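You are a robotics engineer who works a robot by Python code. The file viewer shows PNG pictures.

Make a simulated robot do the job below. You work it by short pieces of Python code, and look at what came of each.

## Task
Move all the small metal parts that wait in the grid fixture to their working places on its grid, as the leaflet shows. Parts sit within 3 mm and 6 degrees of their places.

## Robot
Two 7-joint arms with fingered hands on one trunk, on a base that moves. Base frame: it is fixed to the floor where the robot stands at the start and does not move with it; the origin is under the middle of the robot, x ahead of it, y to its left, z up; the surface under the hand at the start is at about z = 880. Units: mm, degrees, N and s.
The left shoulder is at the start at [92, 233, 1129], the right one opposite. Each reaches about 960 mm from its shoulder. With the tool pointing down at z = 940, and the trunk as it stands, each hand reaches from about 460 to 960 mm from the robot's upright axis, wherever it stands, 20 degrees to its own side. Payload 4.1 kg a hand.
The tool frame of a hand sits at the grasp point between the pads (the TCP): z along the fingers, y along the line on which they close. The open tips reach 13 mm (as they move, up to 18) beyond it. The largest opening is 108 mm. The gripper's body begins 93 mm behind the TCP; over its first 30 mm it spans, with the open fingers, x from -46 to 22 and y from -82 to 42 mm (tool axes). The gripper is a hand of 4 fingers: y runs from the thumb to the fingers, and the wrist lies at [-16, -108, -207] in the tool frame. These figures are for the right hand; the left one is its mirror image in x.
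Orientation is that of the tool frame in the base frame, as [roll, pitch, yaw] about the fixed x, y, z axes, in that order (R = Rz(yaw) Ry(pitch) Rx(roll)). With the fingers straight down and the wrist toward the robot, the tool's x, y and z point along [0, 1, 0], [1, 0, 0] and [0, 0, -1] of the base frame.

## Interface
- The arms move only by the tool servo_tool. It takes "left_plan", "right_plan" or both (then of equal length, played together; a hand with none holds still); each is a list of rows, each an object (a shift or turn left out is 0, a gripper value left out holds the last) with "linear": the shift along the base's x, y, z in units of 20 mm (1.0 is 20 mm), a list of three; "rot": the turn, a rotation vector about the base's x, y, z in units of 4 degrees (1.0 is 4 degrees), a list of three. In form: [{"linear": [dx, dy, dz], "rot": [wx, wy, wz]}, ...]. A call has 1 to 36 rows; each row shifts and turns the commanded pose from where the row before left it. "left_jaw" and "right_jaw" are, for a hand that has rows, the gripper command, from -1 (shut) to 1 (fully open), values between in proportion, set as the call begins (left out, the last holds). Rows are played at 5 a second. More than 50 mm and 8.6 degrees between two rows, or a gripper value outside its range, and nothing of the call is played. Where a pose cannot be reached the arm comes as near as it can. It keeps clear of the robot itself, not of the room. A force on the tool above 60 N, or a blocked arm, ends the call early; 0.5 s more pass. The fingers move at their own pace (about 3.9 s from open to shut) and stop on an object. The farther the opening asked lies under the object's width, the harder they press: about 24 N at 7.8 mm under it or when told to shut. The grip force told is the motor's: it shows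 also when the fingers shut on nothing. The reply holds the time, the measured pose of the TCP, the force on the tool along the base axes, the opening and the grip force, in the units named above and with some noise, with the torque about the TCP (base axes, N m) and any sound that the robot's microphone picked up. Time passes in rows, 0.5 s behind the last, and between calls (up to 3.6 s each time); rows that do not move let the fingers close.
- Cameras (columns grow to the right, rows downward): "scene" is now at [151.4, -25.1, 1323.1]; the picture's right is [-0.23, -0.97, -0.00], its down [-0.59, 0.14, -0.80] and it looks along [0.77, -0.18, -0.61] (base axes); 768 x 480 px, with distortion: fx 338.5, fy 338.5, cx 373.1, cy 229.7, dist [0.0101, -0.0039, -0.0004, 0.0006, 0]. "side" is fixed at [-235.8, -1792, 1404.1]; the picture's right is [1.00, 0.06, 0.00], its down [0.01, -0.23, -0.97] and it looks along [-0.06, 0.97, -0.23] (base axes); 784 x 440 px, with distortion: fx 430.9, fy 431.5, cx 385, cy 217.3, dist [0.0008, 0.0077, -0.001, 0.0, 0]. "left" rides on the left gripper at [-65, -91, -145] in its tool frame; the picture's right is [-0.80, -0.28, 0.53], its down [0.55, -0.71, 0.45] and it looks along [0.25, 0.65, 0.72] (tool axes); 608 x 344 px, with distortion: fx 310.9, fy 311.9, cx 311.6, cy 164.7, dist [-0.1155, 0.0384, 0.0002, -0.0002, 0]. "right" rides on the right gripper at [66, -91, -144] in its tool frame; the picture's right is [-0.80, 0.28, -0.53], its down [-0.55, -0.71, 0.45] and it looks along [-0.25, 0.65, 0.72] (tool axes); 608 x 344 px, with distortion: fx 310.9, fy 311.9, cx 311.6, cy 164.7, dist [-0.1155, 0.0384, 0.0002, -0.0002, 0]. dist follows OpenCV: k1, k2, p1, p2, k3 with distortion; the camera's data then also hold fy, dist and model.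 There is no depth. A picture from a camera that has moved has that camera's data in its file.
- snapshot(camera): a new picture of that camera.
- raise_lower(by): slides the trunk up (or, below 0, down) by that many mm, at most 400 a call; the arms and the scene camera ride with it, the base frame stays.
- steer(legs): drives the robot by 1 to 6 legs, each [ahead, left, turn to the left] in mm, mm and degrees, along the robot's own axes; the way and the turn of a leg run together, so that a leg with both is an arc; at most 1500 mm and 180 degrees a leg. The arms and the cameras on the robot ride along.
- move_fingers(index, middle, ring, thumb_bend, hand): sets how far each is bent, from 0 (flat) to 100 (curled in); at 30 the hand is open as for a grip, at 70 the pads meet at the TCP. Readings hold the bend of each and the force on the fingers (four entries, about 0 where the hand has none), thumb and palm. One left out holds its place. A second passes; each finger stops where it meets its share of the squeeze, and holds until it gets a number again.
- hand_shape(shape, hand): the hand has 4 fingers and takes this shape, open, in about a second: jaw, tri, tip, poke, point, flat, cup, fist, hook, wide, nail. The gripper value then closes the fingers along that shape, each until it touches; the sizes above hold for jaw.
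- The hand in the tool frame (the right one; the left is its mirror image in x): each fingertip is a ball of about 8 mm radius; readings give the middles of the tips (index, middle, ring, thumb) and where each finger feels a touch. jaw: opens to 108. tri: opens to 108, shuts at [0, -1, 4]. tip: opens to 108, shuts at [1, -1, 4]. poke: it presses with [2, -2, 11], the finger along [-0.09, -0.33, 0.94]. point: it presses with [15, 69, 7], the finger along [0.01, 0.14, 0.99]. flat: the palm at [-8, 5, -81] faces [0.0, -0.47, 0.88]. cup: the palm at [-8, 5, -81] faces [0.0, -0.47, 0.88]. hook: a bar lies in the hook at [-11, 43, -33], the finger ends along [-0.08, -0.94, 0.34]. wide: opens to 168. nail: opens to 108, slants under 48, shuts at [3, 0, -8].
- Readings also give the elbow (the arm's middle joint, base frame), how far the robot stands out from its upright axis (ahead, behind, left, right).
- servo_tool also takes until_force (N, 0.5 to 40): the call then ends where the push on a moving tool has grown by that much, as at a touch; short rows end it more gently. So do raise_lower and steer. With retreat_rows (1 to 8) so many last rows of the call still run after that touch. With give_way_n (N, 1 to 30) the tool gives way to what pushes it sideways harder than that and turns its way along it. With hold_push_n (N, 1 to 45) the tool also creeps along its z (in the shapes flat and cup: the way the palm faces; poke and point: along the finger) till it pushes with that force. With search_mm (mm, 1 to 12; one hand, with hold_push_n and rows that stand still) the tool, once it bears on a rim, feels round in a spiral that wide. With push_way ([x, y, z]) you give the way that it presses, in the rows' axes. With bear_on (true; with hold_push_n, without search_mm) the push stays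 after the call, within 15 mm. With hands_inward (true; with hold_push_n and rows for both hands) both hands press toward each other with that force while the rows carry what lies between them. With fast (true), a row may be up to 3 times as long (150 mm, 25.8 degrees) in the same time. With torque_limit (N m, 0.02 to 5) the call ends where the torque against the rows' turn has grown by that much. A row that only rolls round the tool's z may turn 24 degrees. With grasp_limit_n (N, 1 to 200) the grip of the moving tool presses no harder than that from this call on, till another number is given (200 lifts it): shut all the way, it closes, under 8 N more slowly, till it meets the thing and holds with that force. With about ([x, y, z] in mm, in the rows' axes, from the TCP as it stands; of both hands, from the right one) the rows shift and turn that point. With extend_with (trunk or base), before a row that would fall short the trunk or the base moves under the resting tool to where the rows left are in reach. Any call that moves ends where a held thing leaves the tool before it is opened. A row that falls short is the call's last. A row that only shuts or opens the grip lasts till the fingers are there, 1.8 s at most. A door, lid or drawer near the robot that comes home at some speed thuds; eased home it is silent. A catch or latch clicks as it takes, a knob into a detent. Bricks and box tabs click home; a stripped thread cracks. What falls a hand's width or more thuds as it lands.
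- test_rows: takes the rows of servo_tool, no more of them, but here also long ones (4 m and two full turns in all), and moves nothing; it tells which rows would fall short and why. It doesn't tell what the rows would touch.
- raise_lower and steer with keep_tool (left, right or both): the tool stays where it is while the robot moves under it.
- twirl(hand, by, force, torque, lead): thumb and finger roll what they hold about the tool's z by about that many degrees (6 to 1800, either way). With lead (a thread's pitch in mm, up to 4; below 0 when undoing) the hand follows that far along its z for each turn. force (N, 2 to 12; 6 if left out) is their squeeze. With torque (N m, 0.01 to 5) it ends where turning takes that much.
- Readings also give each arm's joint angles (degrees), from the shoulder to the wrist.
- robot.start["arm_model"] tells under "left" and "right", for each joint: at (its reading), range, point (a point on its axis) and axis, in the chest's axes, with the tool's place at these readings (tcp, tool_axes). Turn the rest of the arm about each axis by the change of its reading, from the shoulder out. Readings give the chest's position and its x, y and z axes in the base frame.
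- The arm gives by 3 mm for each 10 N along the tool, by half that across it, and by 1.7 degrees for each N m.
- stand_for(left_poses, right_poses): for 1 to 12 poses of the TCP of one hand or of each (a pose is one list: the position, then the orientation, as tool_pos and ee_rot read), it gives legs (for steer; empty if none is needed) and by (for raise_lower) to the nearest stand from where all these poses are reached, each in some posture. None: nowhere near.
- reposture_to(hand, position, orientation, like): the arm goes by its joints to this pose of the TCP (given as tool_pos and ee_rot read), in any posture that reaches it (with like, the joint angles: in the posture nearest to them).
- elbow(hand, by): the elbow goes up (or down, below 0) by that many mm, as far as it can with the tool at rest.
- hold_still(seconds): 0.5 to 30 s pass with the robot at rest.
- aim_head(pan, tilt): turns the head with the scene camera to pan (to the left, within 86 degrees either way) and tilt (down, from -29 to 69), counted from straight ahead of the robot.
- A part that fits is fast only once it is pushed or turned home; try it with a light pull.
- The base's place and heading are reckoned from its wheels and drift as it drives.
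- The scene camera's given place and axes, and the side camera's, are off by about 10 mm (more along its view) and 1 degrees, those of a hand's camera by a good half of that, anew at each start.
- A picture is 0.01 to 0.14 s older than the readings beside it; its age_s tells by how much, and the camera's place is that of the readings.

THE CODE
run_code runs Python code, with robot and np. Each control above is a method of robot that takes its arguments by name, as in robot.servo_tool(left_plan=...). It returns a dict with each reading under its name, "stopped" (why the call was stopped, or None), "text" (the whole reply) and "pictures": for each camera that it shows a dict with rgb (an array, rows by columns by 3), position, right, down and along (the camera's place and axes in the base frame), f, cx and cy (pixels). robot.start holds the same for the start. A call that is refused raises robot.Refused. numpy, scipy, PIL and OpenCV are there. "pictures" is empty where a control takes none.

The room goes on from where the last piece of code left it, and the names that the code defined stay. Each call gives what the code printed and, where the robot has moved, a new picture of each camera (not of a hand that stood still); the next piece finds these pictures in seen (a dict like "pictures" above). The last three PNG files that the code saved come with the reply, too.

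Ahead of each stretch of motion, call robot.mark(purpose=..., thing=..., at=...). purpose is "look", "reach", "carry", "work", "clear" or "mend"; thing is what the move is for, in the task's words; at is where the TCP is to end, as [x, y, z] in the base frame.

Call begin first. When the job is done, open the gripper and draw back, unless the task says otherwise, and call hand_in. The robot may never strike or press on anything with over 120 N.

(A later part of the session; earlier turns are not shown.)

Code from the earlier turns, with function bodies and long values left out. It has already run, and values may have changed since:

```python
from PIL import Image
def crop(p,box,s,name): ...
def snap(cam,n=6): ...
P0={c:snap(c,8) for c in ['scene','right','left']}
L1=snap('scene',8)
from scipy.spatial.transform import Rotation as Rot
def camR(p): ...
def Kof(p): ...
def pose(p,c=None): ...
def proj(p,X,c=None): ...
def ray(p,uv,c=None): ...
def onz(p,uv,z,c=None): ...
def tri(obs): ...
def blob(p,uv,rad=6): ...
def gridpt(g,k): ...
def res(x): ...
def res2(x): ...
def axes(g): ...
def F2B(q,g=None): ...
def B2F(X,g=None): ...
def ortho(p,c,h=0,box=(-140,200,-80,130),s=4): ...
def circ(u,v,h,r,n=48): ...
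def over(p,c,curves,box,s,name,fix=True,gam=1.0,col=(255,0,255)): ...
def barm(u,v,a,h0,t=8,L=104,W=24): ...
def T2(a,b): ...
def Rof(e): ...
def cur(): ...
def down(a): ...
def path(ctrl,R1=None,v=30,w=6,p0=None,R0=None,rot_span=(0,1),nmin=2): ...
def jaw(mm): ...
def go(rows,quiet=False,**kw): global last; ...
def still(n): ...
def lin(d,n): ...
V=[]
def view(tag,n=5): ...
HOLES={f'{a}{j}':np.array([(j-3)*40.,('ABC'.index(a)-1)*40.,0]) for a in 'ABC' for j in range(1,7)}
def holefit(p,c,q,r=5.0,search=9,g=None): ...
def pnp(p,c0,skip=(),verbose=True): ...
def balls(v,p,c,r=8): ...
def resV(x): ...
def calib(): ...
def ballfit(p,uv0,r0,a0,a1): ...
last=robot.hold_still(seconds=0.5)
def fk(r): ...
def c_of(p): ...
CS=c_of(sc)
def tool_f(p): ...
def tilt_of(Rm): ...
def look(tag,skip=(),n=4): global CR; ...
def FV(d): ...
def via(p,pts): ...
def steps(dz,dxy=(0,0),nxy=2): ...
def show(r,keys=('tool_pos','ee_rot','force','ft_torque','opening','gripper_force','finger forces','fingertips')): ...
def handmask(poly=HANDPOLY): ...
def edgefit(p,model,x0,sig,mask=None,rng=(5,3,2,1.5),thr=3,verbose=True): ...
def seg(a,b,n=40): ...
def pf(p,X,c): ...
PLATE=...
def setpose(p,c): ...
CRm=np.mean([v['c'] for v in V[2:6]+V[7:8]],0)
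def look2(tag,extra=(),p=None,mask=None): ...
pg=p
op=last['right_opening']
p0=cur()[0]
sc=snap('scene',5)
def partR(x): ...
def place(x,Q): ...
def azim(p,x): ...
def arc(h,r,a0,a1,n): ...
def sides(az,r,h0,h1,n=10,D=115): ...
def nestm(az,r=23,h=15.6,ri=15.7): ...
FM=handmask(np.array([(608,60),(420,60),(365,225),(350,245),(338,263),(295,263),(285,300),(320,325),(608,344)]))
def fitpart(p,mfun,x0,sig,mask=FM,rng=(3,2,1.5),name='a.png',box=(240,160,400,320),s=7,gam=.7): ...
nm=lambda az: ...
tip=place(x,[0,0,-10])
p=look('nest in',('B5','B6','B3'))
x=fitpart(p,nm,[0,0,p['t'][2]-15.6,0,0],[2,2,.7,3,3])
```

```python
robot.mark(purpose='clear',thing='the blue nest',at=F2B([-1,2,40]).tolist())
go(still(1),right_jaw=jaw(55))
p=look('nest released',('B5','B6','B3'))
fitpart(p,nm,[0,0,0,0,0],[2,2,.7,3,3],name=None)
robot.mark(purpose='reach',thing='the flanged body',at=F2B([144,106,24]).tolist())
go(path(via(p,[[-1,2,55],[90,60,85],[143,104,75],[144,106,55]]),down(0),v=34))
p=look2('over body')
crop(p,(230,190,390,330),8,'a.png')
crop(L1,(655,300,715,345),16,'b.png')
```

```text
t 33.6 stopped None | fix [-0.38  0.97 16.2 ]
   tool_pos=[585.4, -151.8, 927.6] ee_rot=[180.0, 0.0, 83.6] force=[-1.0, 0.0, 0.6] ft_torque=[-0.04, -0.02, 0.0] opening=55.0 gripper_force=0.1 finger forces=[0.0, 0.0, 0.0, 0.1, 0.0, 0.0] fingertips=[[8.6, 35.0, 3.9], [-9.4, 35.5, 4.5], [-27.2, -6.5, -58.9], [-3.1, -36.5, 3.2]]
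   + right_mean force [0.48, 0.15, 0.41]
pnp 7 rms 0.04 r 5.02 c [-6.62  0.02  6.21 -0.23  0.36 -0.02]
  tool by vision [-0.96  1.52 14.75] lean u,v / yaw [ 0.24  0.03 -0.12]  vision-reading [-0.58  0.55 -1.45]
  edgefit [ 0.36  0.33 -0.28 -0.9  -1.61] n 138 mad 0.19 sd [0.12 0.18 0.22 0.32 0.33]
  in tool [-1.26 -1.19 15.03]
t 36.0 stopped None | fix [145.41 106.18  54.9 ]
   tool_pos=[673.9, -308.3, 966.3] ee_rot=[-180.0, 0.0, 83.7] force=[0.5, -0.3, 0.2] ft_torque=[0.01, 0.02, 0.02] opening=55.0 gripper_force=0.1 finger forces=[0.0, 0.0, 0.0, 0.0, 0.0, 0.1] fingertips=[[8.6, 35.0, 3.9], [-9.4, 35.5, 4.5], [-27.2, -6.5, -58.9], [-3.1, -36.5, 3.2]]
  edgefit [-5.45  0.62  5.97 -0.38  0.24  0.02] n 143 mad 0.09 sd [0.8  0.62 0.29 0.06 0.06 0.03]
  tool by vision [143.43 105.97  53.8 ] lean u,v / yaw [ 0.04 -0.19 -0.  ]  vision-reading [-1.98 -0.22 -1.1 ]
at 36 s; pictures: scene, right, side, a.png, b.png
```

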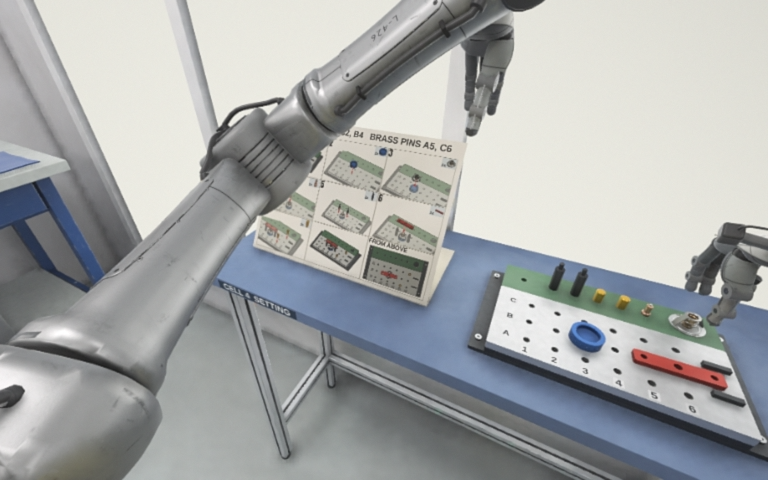

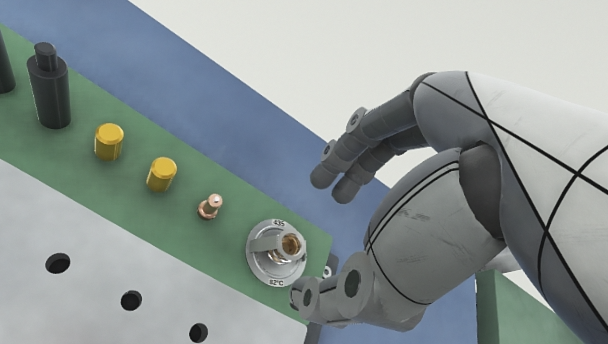

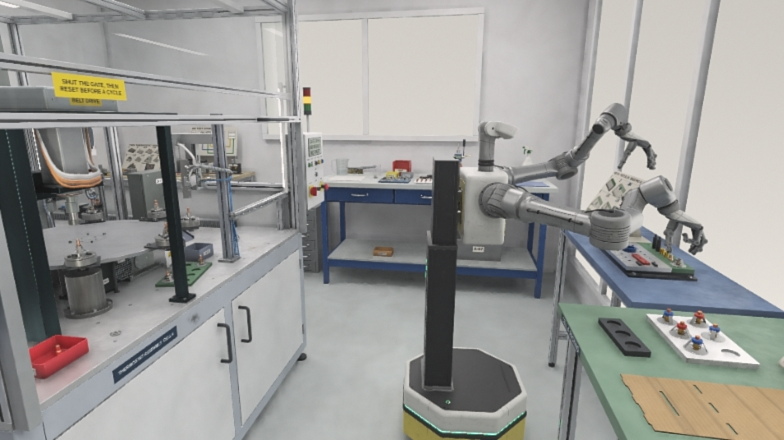

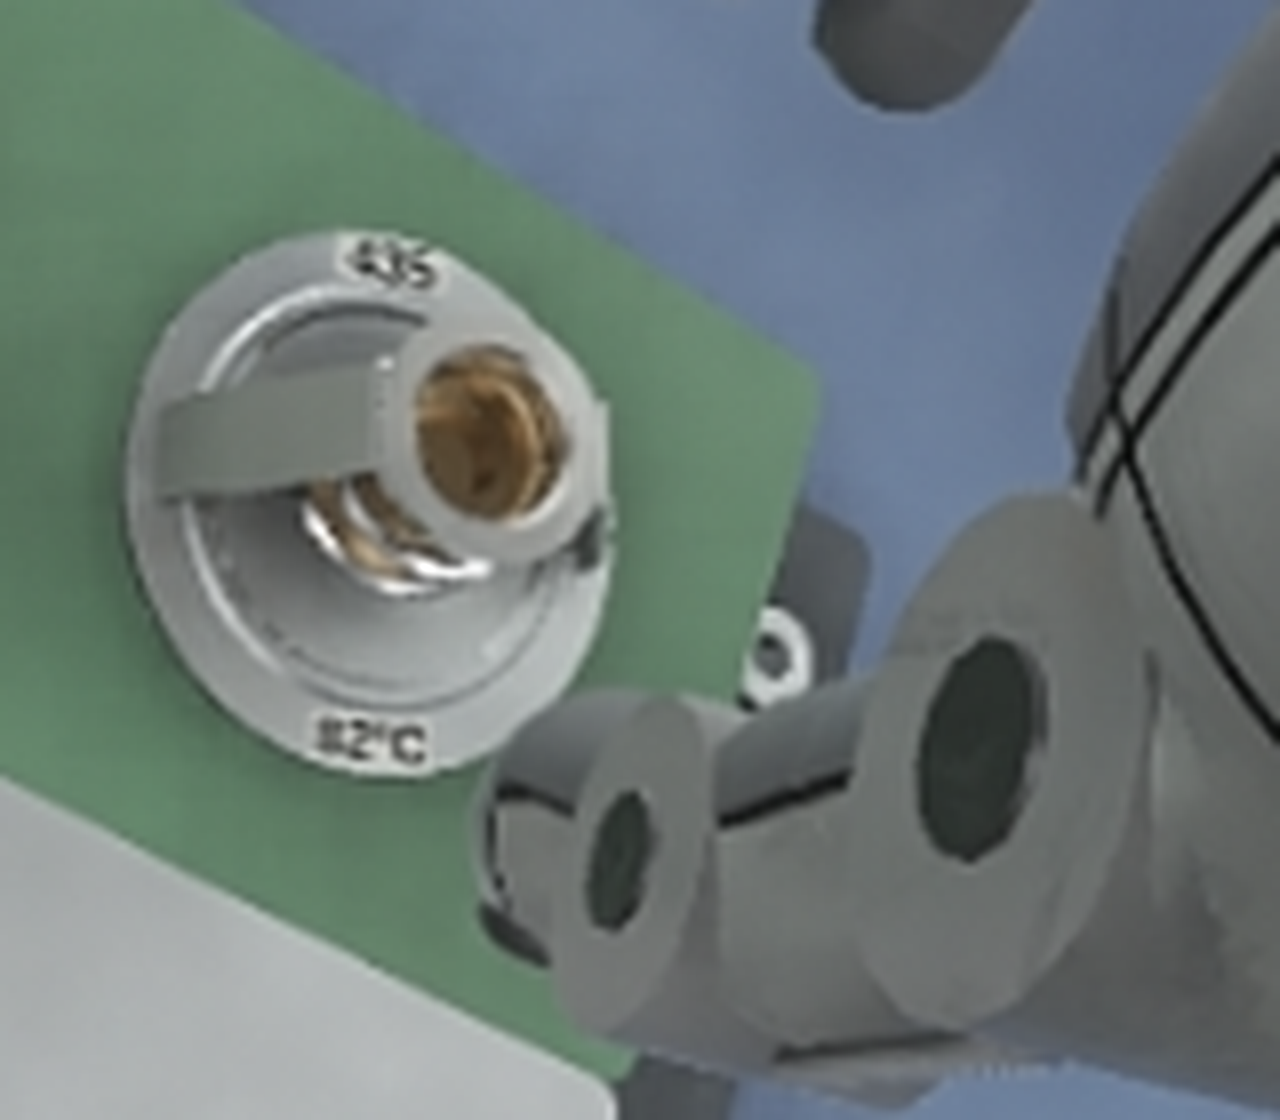

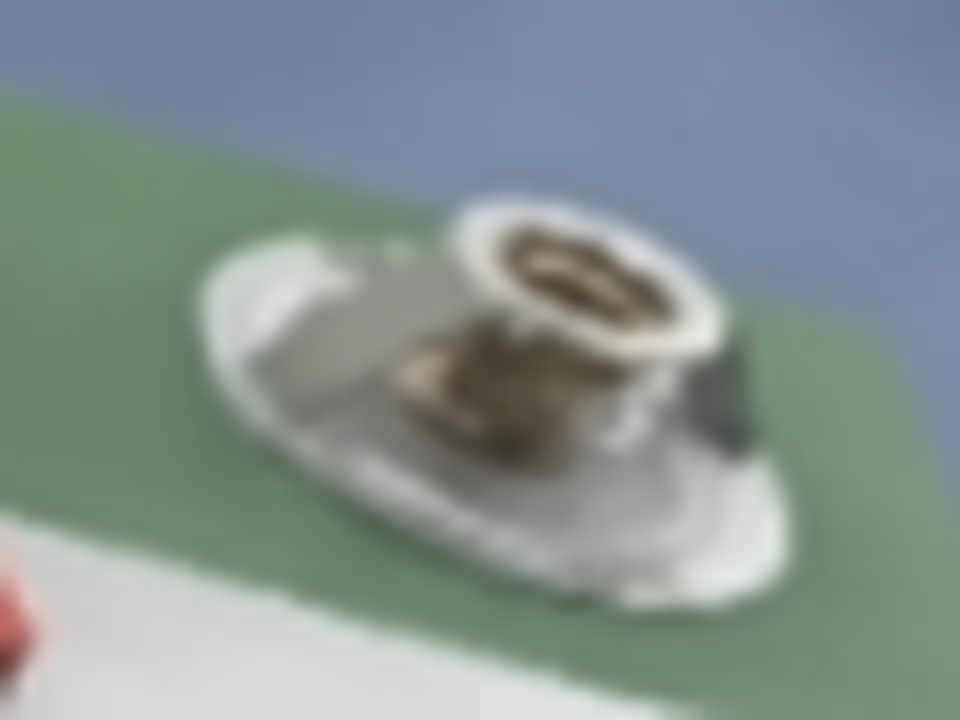

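```python
def look3(tag,skip=(),extra=(),p=None,mask=None):
    p=view(tag,4) if p is None else p
    mask=handmask() if mask is None else mask
    c=edgefit(p,lambda c:[pf(p,q,c) for q in PLATE+list(extra)],CRm,np.array([.7,.7,.7,.06,.06,.06]),mask,verbose=False)
    o={}
    for k,q in HOLES.items():
        if k in skip: continue
        h=holefit(p,c,q,search=3)
        if h is not None: o[k]=h[0]
    Q=PLATE+list(extra)+[circ(*HOLES[k],5.0,30) for k in o]
    c0=c.copy()
    c=edgefit(p,lambda c:[pf(p,q,c) for q in Q],c0,np.array([.7,.7,.7,.08,.08,.08]),mask,rng=(3,2,1.5))
    p['holes']=o; print('  holes',list(o)); setpose(p,c); return p
SK=('B3','B5','B6')
p=look3('over body',SK,p=p); pb=p
d=edgefit(p,lambda d:[pf(p,circ(d[0],d[1],d[2],d[3],70),p['c']),pf(p,circ(d[0],d[1],d[4],d[5],40),p['c']),pf(p,circ(d[0],d[1],d[4],d[6],40),p['c'])],[145,105,1.5,23,22,10.5,7],np.array([.5,.5,.3,1,1,1,1]),handmask(np.array([(608,60),(400,60),(365,230),(345,270),(288,275),(288,344),(608,344)])),rng=(2,1.5))
Image.fromarray(np.hstack([ortho(p,p['c'],2,(115,175,75,135),12),ortho(p,p['c'],21.5,(115,175,75,135),12)])).save('a.png')
lf=snap('left',12); sc=snap('scene',12)
def big(p,box,s): 
    im=Image.fromarray(p['rgb']).crop(box); return np.array(im.resize((im.width*s,im.height*s),Image.BICUBIC))
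Image.fromarray(big(lf,(290,218,335,255),24)).save('b.png')
q=P0['scene']
Image.fromarray(np.vstack([np.hstack([big(q,(162,158,192,188),16),big(q,(0,232,30,262),16),big(q,(83,222,113,252),16)]),np.hstack([big(q,(171,220,201,250),16),big(q,(84,264,114,294),16),big(q,(172,267,202,297),16)])])).save('c.png')
```

```text
edgefit [-4.22  0.02  5.79 -0.67  0.22 -0.09] n 232 mad 0.10 sd [0.23 0.32 0.11 0.08 0.07 0.04]
  holes ['C4', 'C5', 'C6']
  tool by vision [144.47 105.88  54.59] lean u,v / yaw [ 0.17 -0.47 -0.07]  vision-reading [-0.94 -0.3  -0.31]
  edgefit [144.77 105.06   1.54  23.26  20.98  10.38   6.96] n 136 mad 0.29 sd [0.12 0.14 0.29 0.06 0.31 0.09 0.08]
at 36 s; pictures: a.png, b.png, c.png
```

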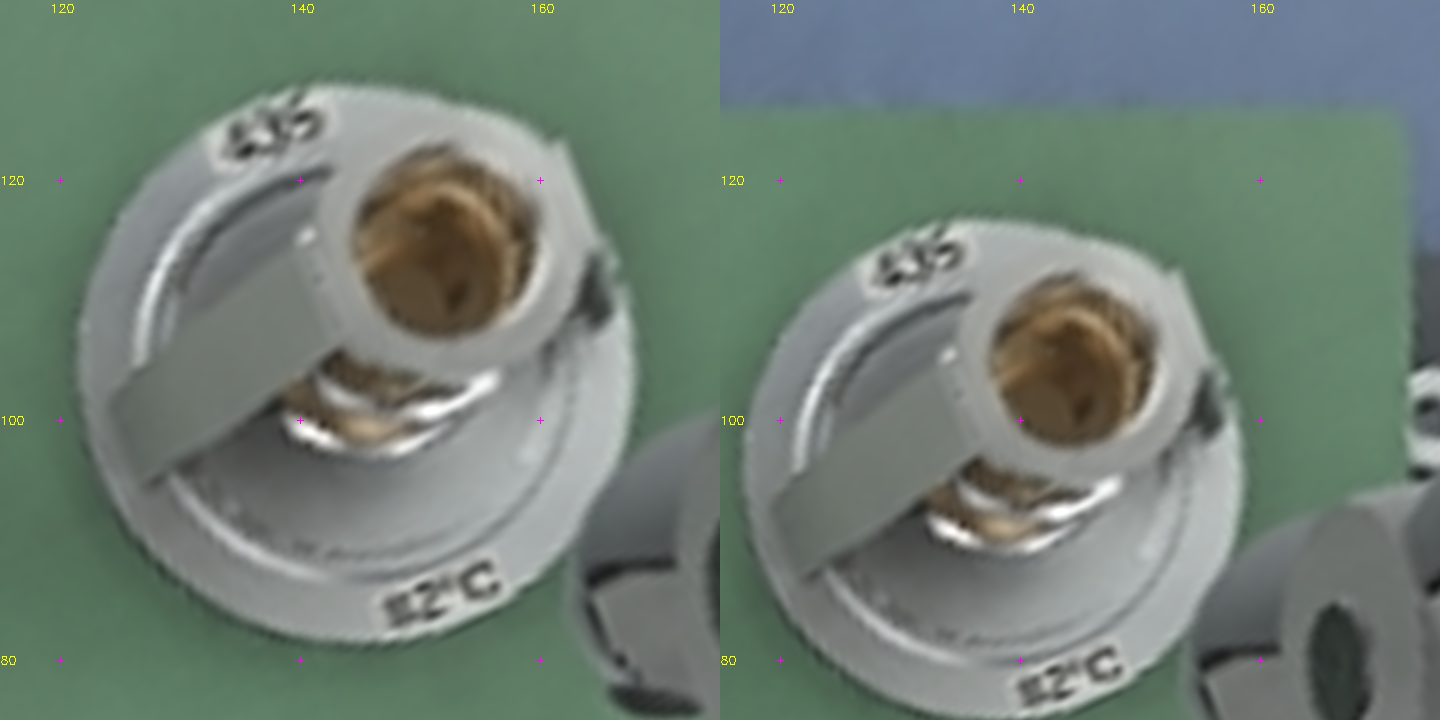

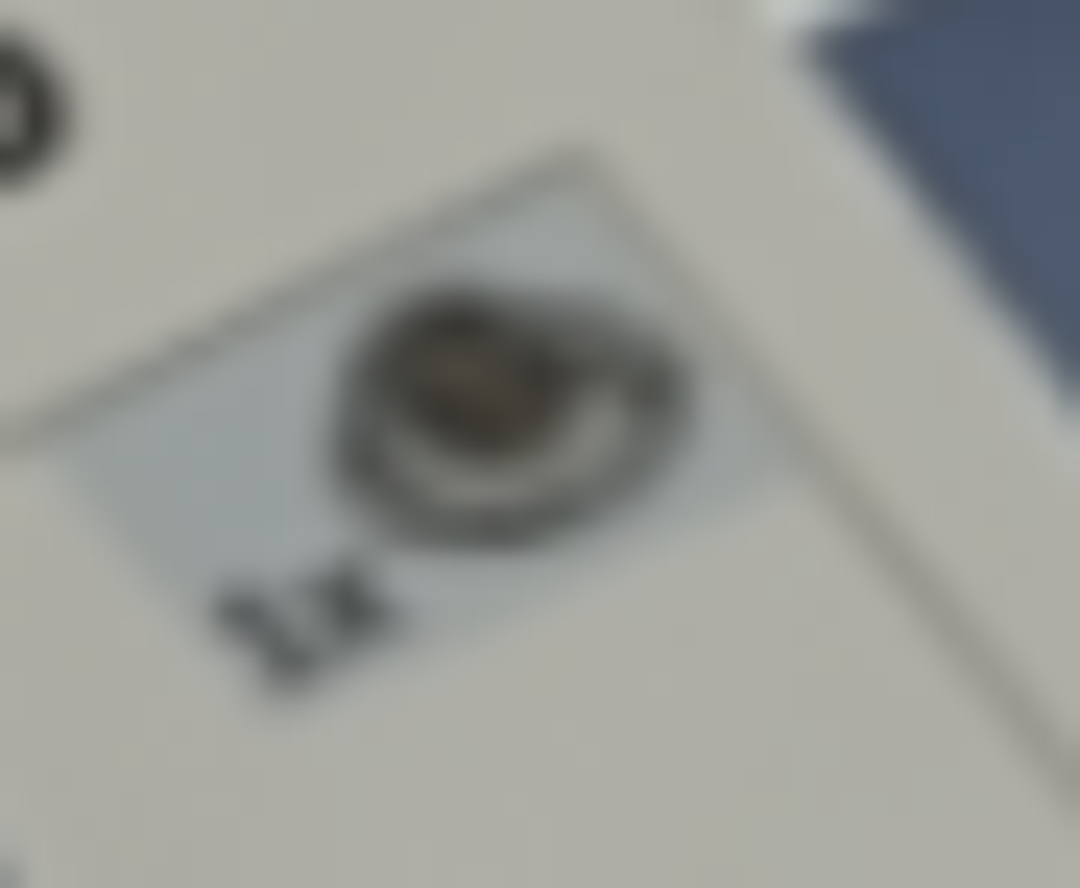

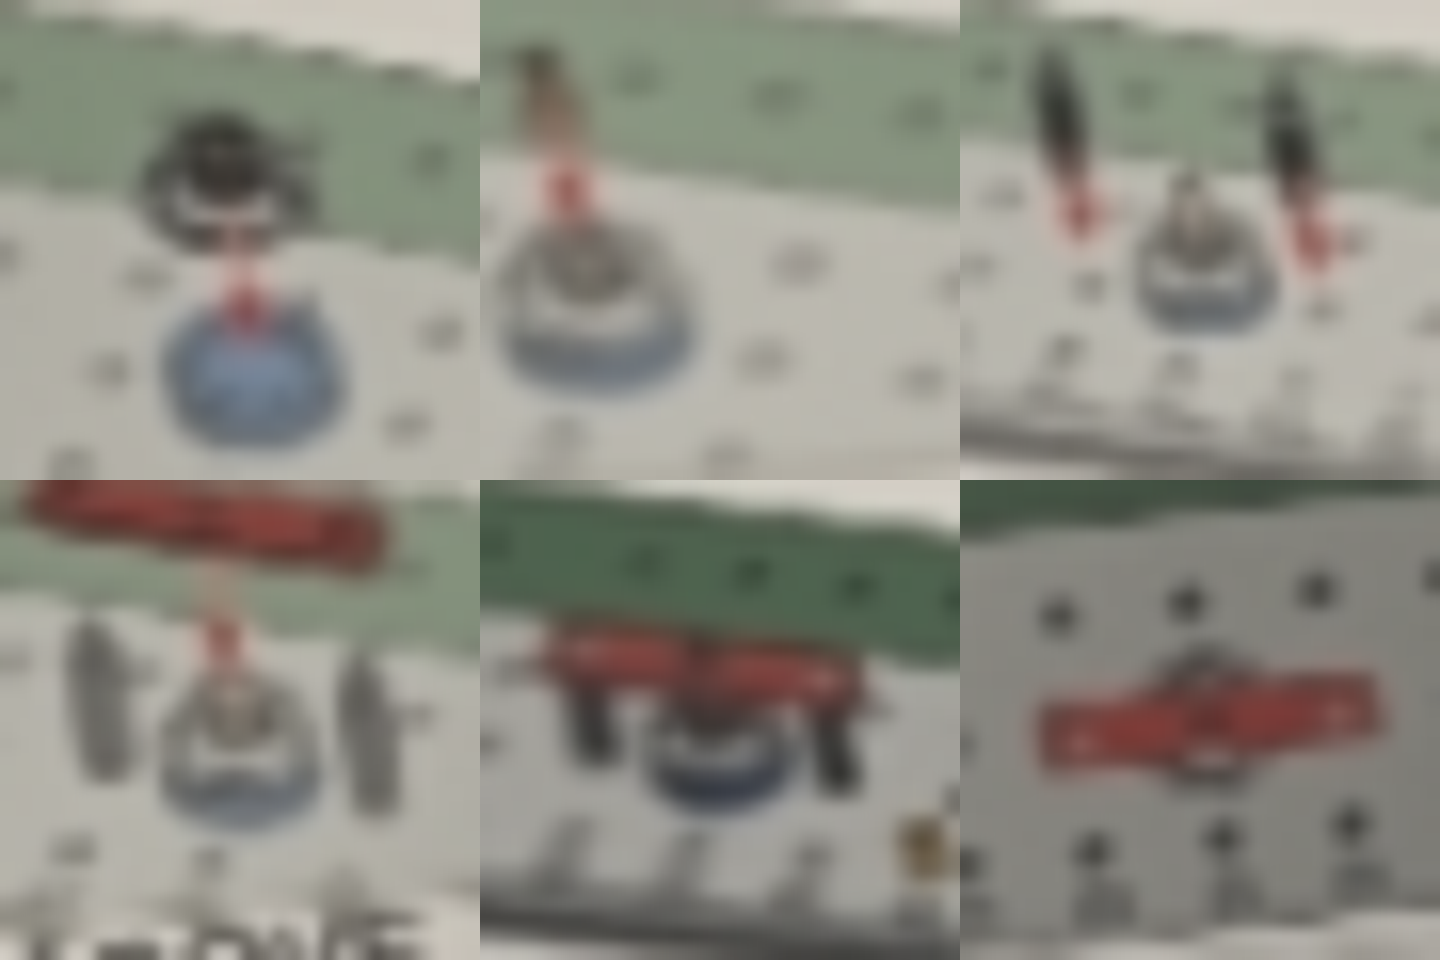

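```python
def toolfor(part,a,off,h):
    a=np.radians(a); ex=np.array([-np.cos(a),-np.sin(a)]); ey=np.array([-np.sin(a),np.cos(a)])
    return np.r_[np.array(part)-off[0]*ex-off[1]*ey,h]
tg=toolfor([144.8,105.05],21,[-.7,-.4],18.5)
go(path(via(p,[tg+[0,0,18],tg]),down(21),v=12,rot_span=(0,.7)),right_jaw=jaw(34))
p=look3('at body',SK)
print(tg)
crop(p,(230,150,400,310),7,'a.png')
```

```text
t 37.8 stopped None | fix [144.16 105.64  19.2 ]
   tool_pos=[673.5, -307.0, 930.6] ee_rot=[-179.8, 0.1, 105.0] force=[-0.3, -0.5, -0.4] ft_torque=[0.02, 0.0, 0.04] opening=35.4 gripper_force=0.0 finger forces=[0.0, 0.0, 0.1, 0.1, 0.0, 0.0] fingertips=[[8.5, 23.6, 4.6], [-9.0, 25.3, 4.5], [-27.2, -6.5, -58.9], [-2.0, -25.0, 2.9]]
  edgefit [-5.39 -0.81  5.59 -0.36  0.19  0.02] n 251 mad 0.10 sd [0.15 0.18 0.11 0.06 0.05 0.03]
  holes ['C3', 'C4', 'C5', 'C6']
  tool by vision [143.9  104.85  19.21] lean u,v / yaw [ 0.22 -0.27 21.29]  vision-reading [-0.26 -0.79  0.01]
[144.   105.17  18.5 ]
at 38 s; pictures: scene, right, side, a.png
```

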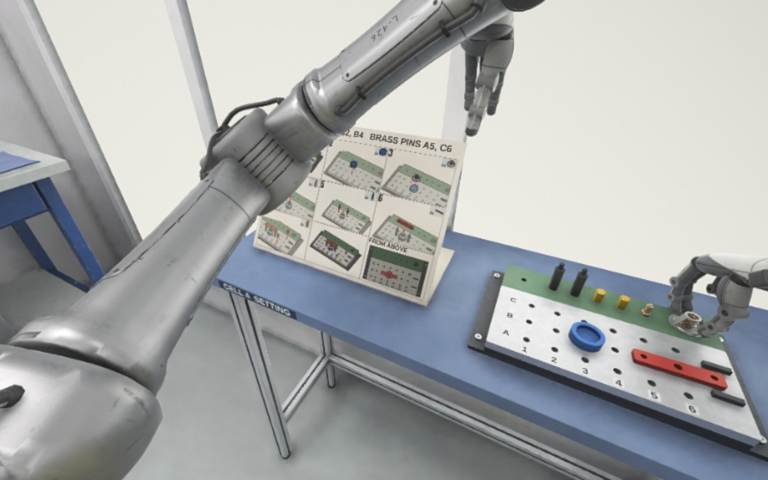

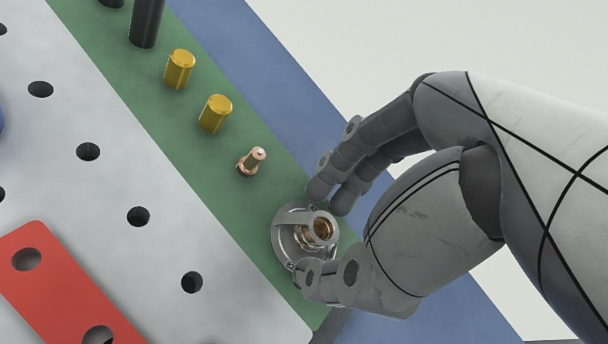

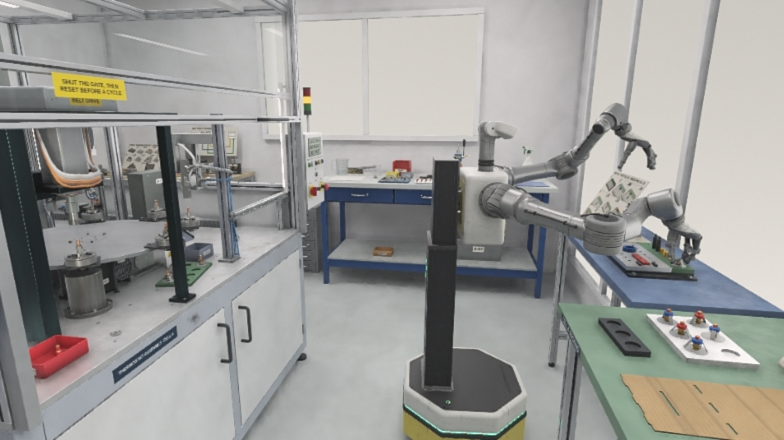

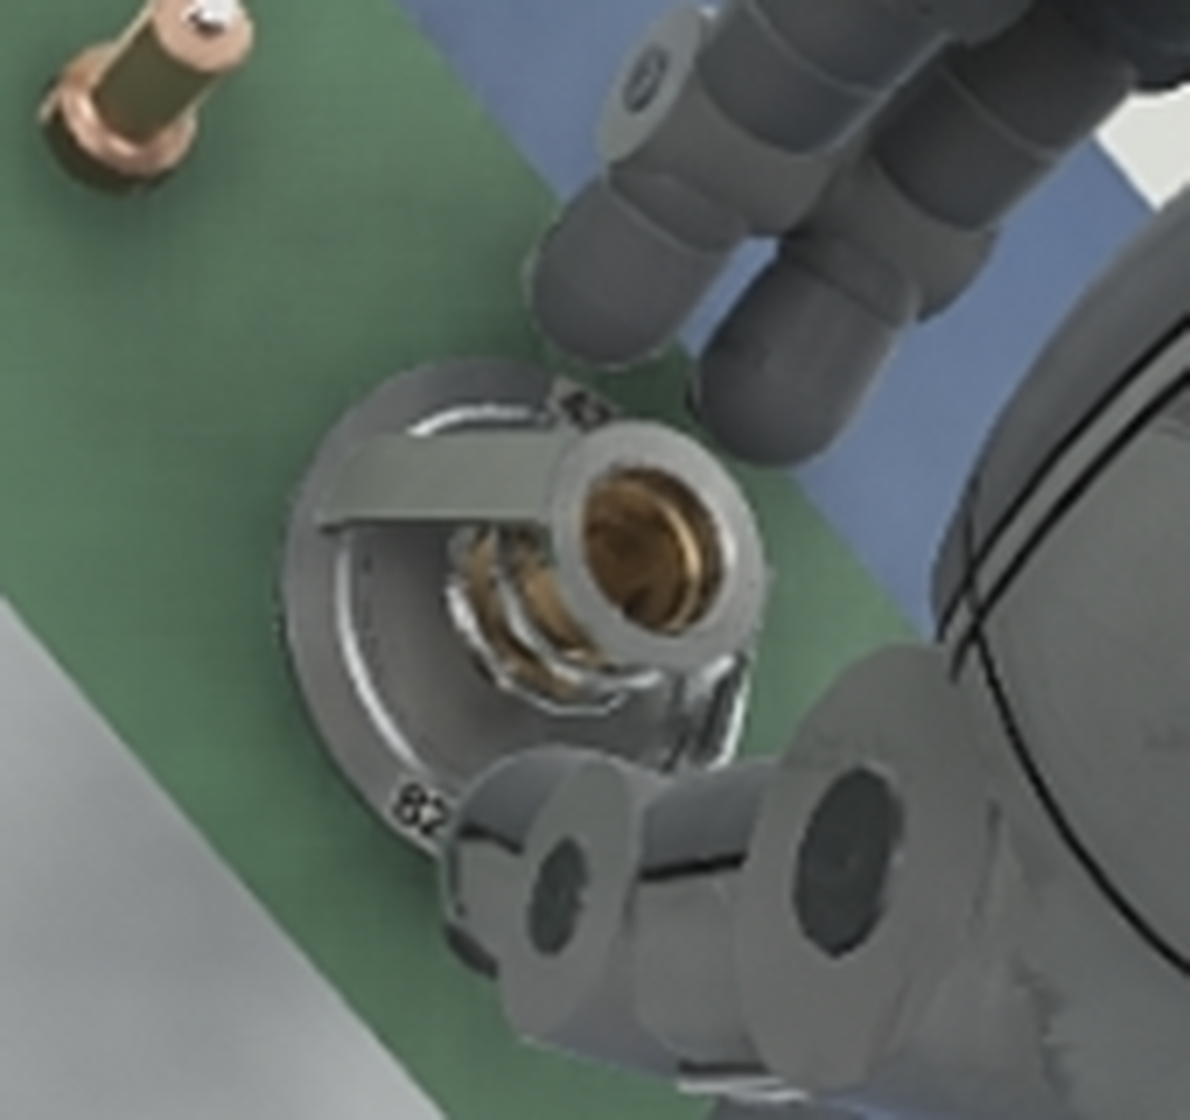

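```python
pb2=p
go(still(4),right_jaw=-1,grasp_limit_n=8)
p=look3('body grip',SK)
crop(p,(230,150,400,310),7,'a.png')
sc=snap('scene',5); crop(sc,(645,270,735,350),12,'b.png')
```

```text
t 40.5 stopped None | fix [144.17 105.54  19.6 ]
   tool_pos=[673.4, -307.0, 931.0] ee_rot=[-179.8, 0.1, 104.9] force=[-0.2, 0.3, 0.8] ft_torque=[0.01, 0.0, -0.02] opening=11.6 gripper_force=8.2 finger forces=[2.7, 3.4, 0.0, 0.1, 6.2, 0.0] fingertips=[[9.1, 11.1, 4.1], [-10.5, 11.9, 4.1], [-27.3, -5.8, -69.9], [-0.3, -15.5, 3.0]]
   + right_mean force [-0.25, -0.05, 0.16]
   + right_touch [[6.3, 7.0, 3.7], [-6.3, 8.1, 3.5], None, [-0.6, -8.9, 2.6]]
  edgefit [-5.82 -0.77  6.48 -0.39  0.18  0.03] n 251 mad 0.10 sd [0.15 0.18 0.11 0.06 0.05 0.03]
  holes ['C3', 'C4', 'C5', 'C6']
  tool by vision [143.73 104.97  18.59] lean u,v / yaw [ 0.21 -0.28 21.24]  vision-reading [-0.44 -0.58 -1.01]
at 41 s; pictures: scene, right, side, a.png, b.png
```

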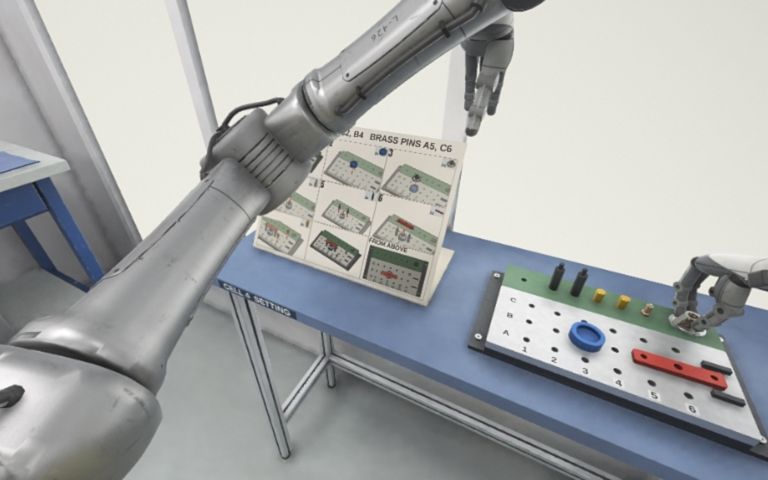

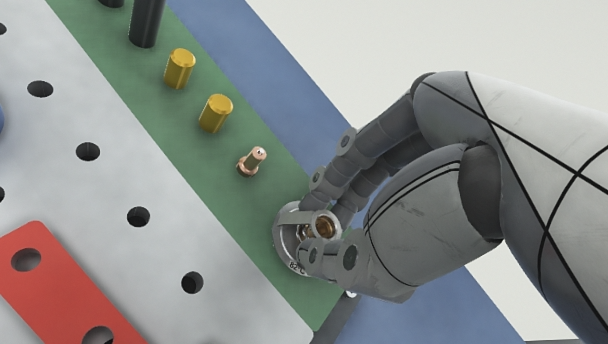

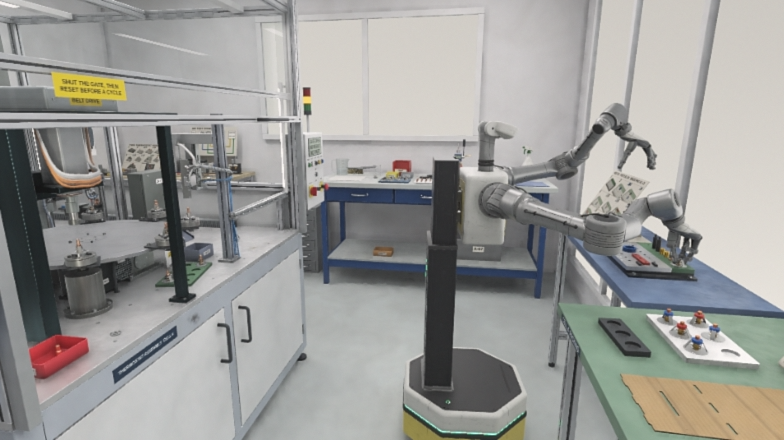

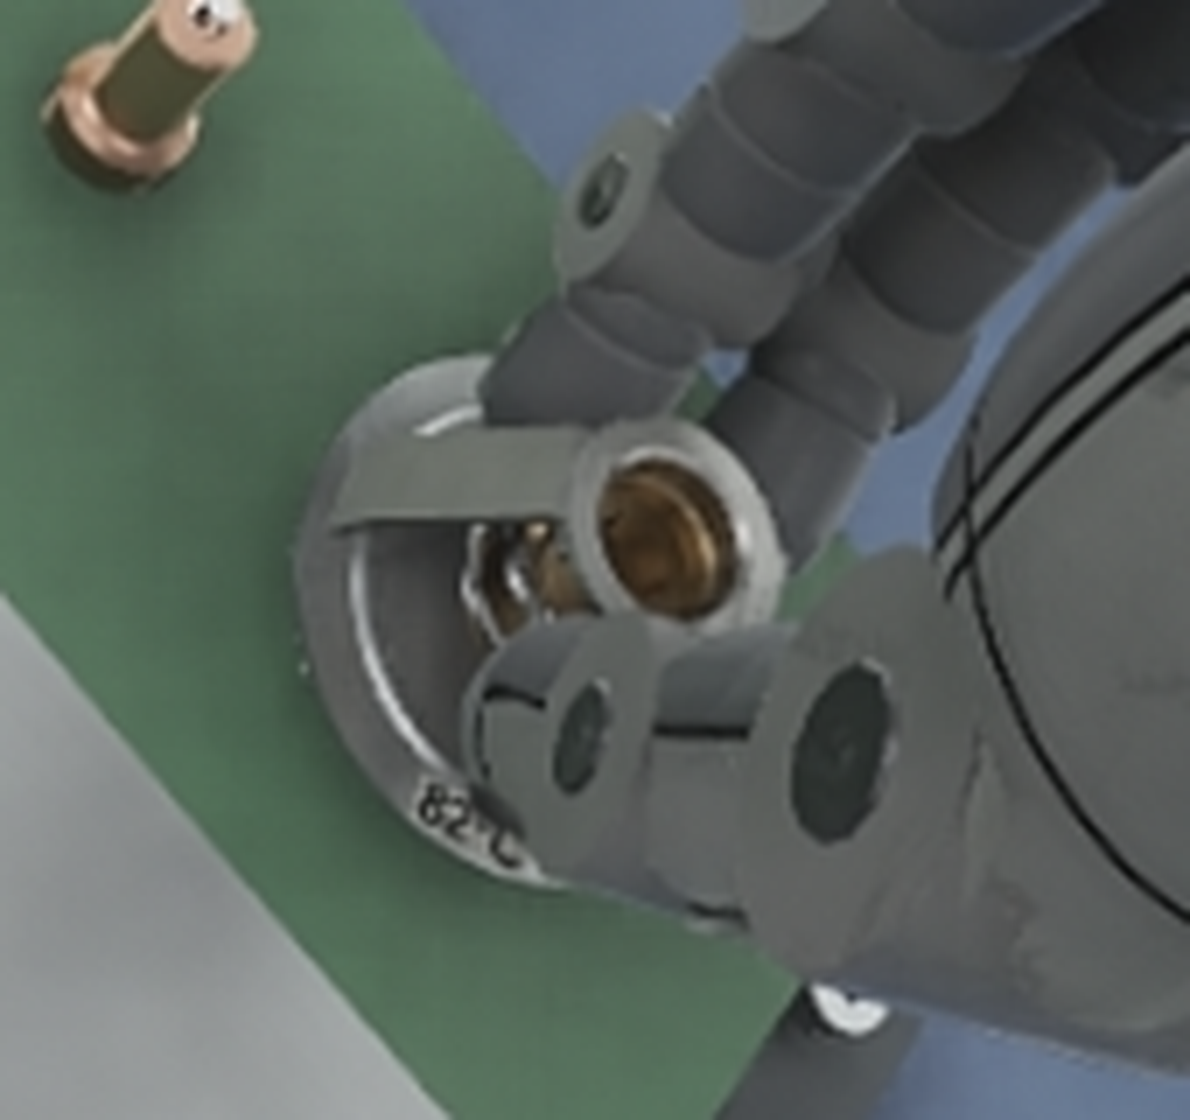

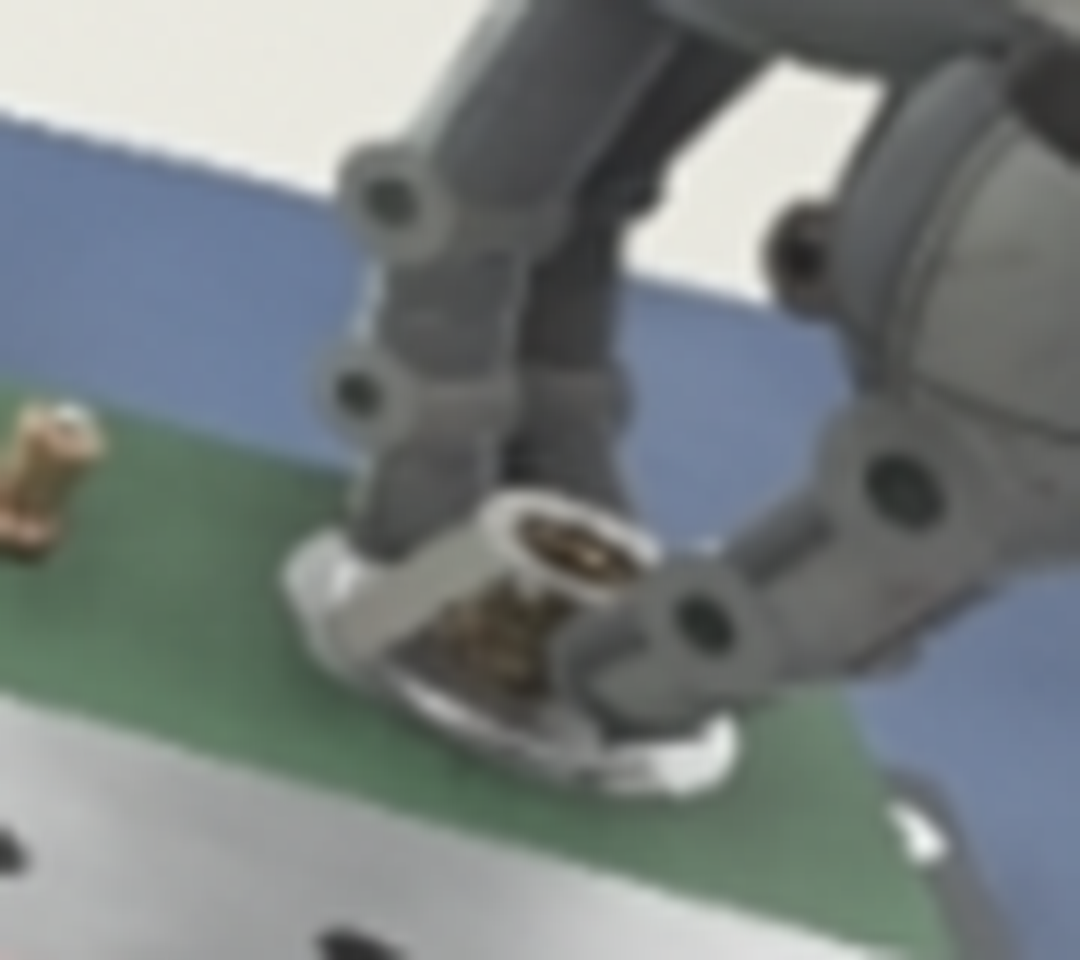

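```python
robot.mark(purpose='carry',thing='the thermostat body to the nest',at=F2B([-1,0.5,33.6]).tolist())
pg=p; op=last['right_opening']
go(steps([1.5,3.5,5,6,6,5]))
assert last['stopped'] is None and abs(last['right_opening']-op)<2.5
p=look3('body lifted',SK); pl=p
sc=snap('scene',5); crop(sc,(645,260,745,350),11,'b.png')
go(path(via(p,[[125,80,64],[0,0,66],[-.7,.4,50]]),down(0),v=30))
p=look('body over nest',SK)
crop(p,(230,160,400,320),7,'a.png'); crop(pl,(230,160,400,320),7,'c.png')
```

```text
t 42.2 stopped None | fix [144.87 103.81  45.2 ]
   tool_pos=[671.6, -307.5, 956.6] ee_rot=[-179.8, 0.1, 104.9] force=[-0.6, 0.4, -0.9] ft_torque=[-0.01, -0.03, -0.04] opening=11.8 gripper_force=8.1 finger forces=[2.7, 3.7, 0.1, 0.1, 6.1, 0.0] fingertips=[[9.1, 11.1, 4.1], [-9.7, 12.9, 4.1], [-27.9, -4.6, -71.0], [-0.3, -15.5, 3.0]]
   + right_touch [[5.7, 6.6, 2.6], [-6.5, 7.8, 2.6], None, [-0.8, -9.3, 2.2]]
  edgefit [-3.99 -1.25  5.4  -0.41  0.23  0.02] n 280 mad 0.10 sd [0.18 0.25 0.12 0.07 0.05 0.03]
  holes ['C3', 'C4', 'C5', 'C6']
  tool by vision [143.71 105.2   45.26] lean u,v / yaw [ 0.27 -0.29 21.24]  vision-reading [-1.16  1.39  0.06]
t 44.7 stopped None | fix [ 1.2   0.34 51.8 ]
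   tool_pos=[584.6, -153.3, 963.2] ee_rot=[-179.8, -0.1, 83.5] force=[-1.1, -0.5, 0.2] ft_torque=[0.0, -0.02, 0.0] opening=12.9 gripper_force=8.0 finger forces=[2.9, 3.5, 0.0, 0.0, 5.7, 0.0] fingertips=[[9.1, 11.1, 4.1], [-9.9, 11.7, 3.3], [-27.9, -4.6, -71.0], [-0.3, -15.5, 3.0]]
   + right_touch [[5.1, 6.8, 2.6], [-7.1, 7.0, 2.7], None, [-1.2, -8.5, 2.6]]
pnp 9 rms 0.04 r 5.01 c [-5.33 -0.61  5.67 -0.23  0.55  0.06]
  tool by vision [-0.8  -0.01 51.23] lean u,v / yaw [ 0.04 -0.06 -0.22]  vision-reading [-2.   -0.34 -0.57]
at 45 s; pictures: scene, right, side, b.png, a.png, c.png
```

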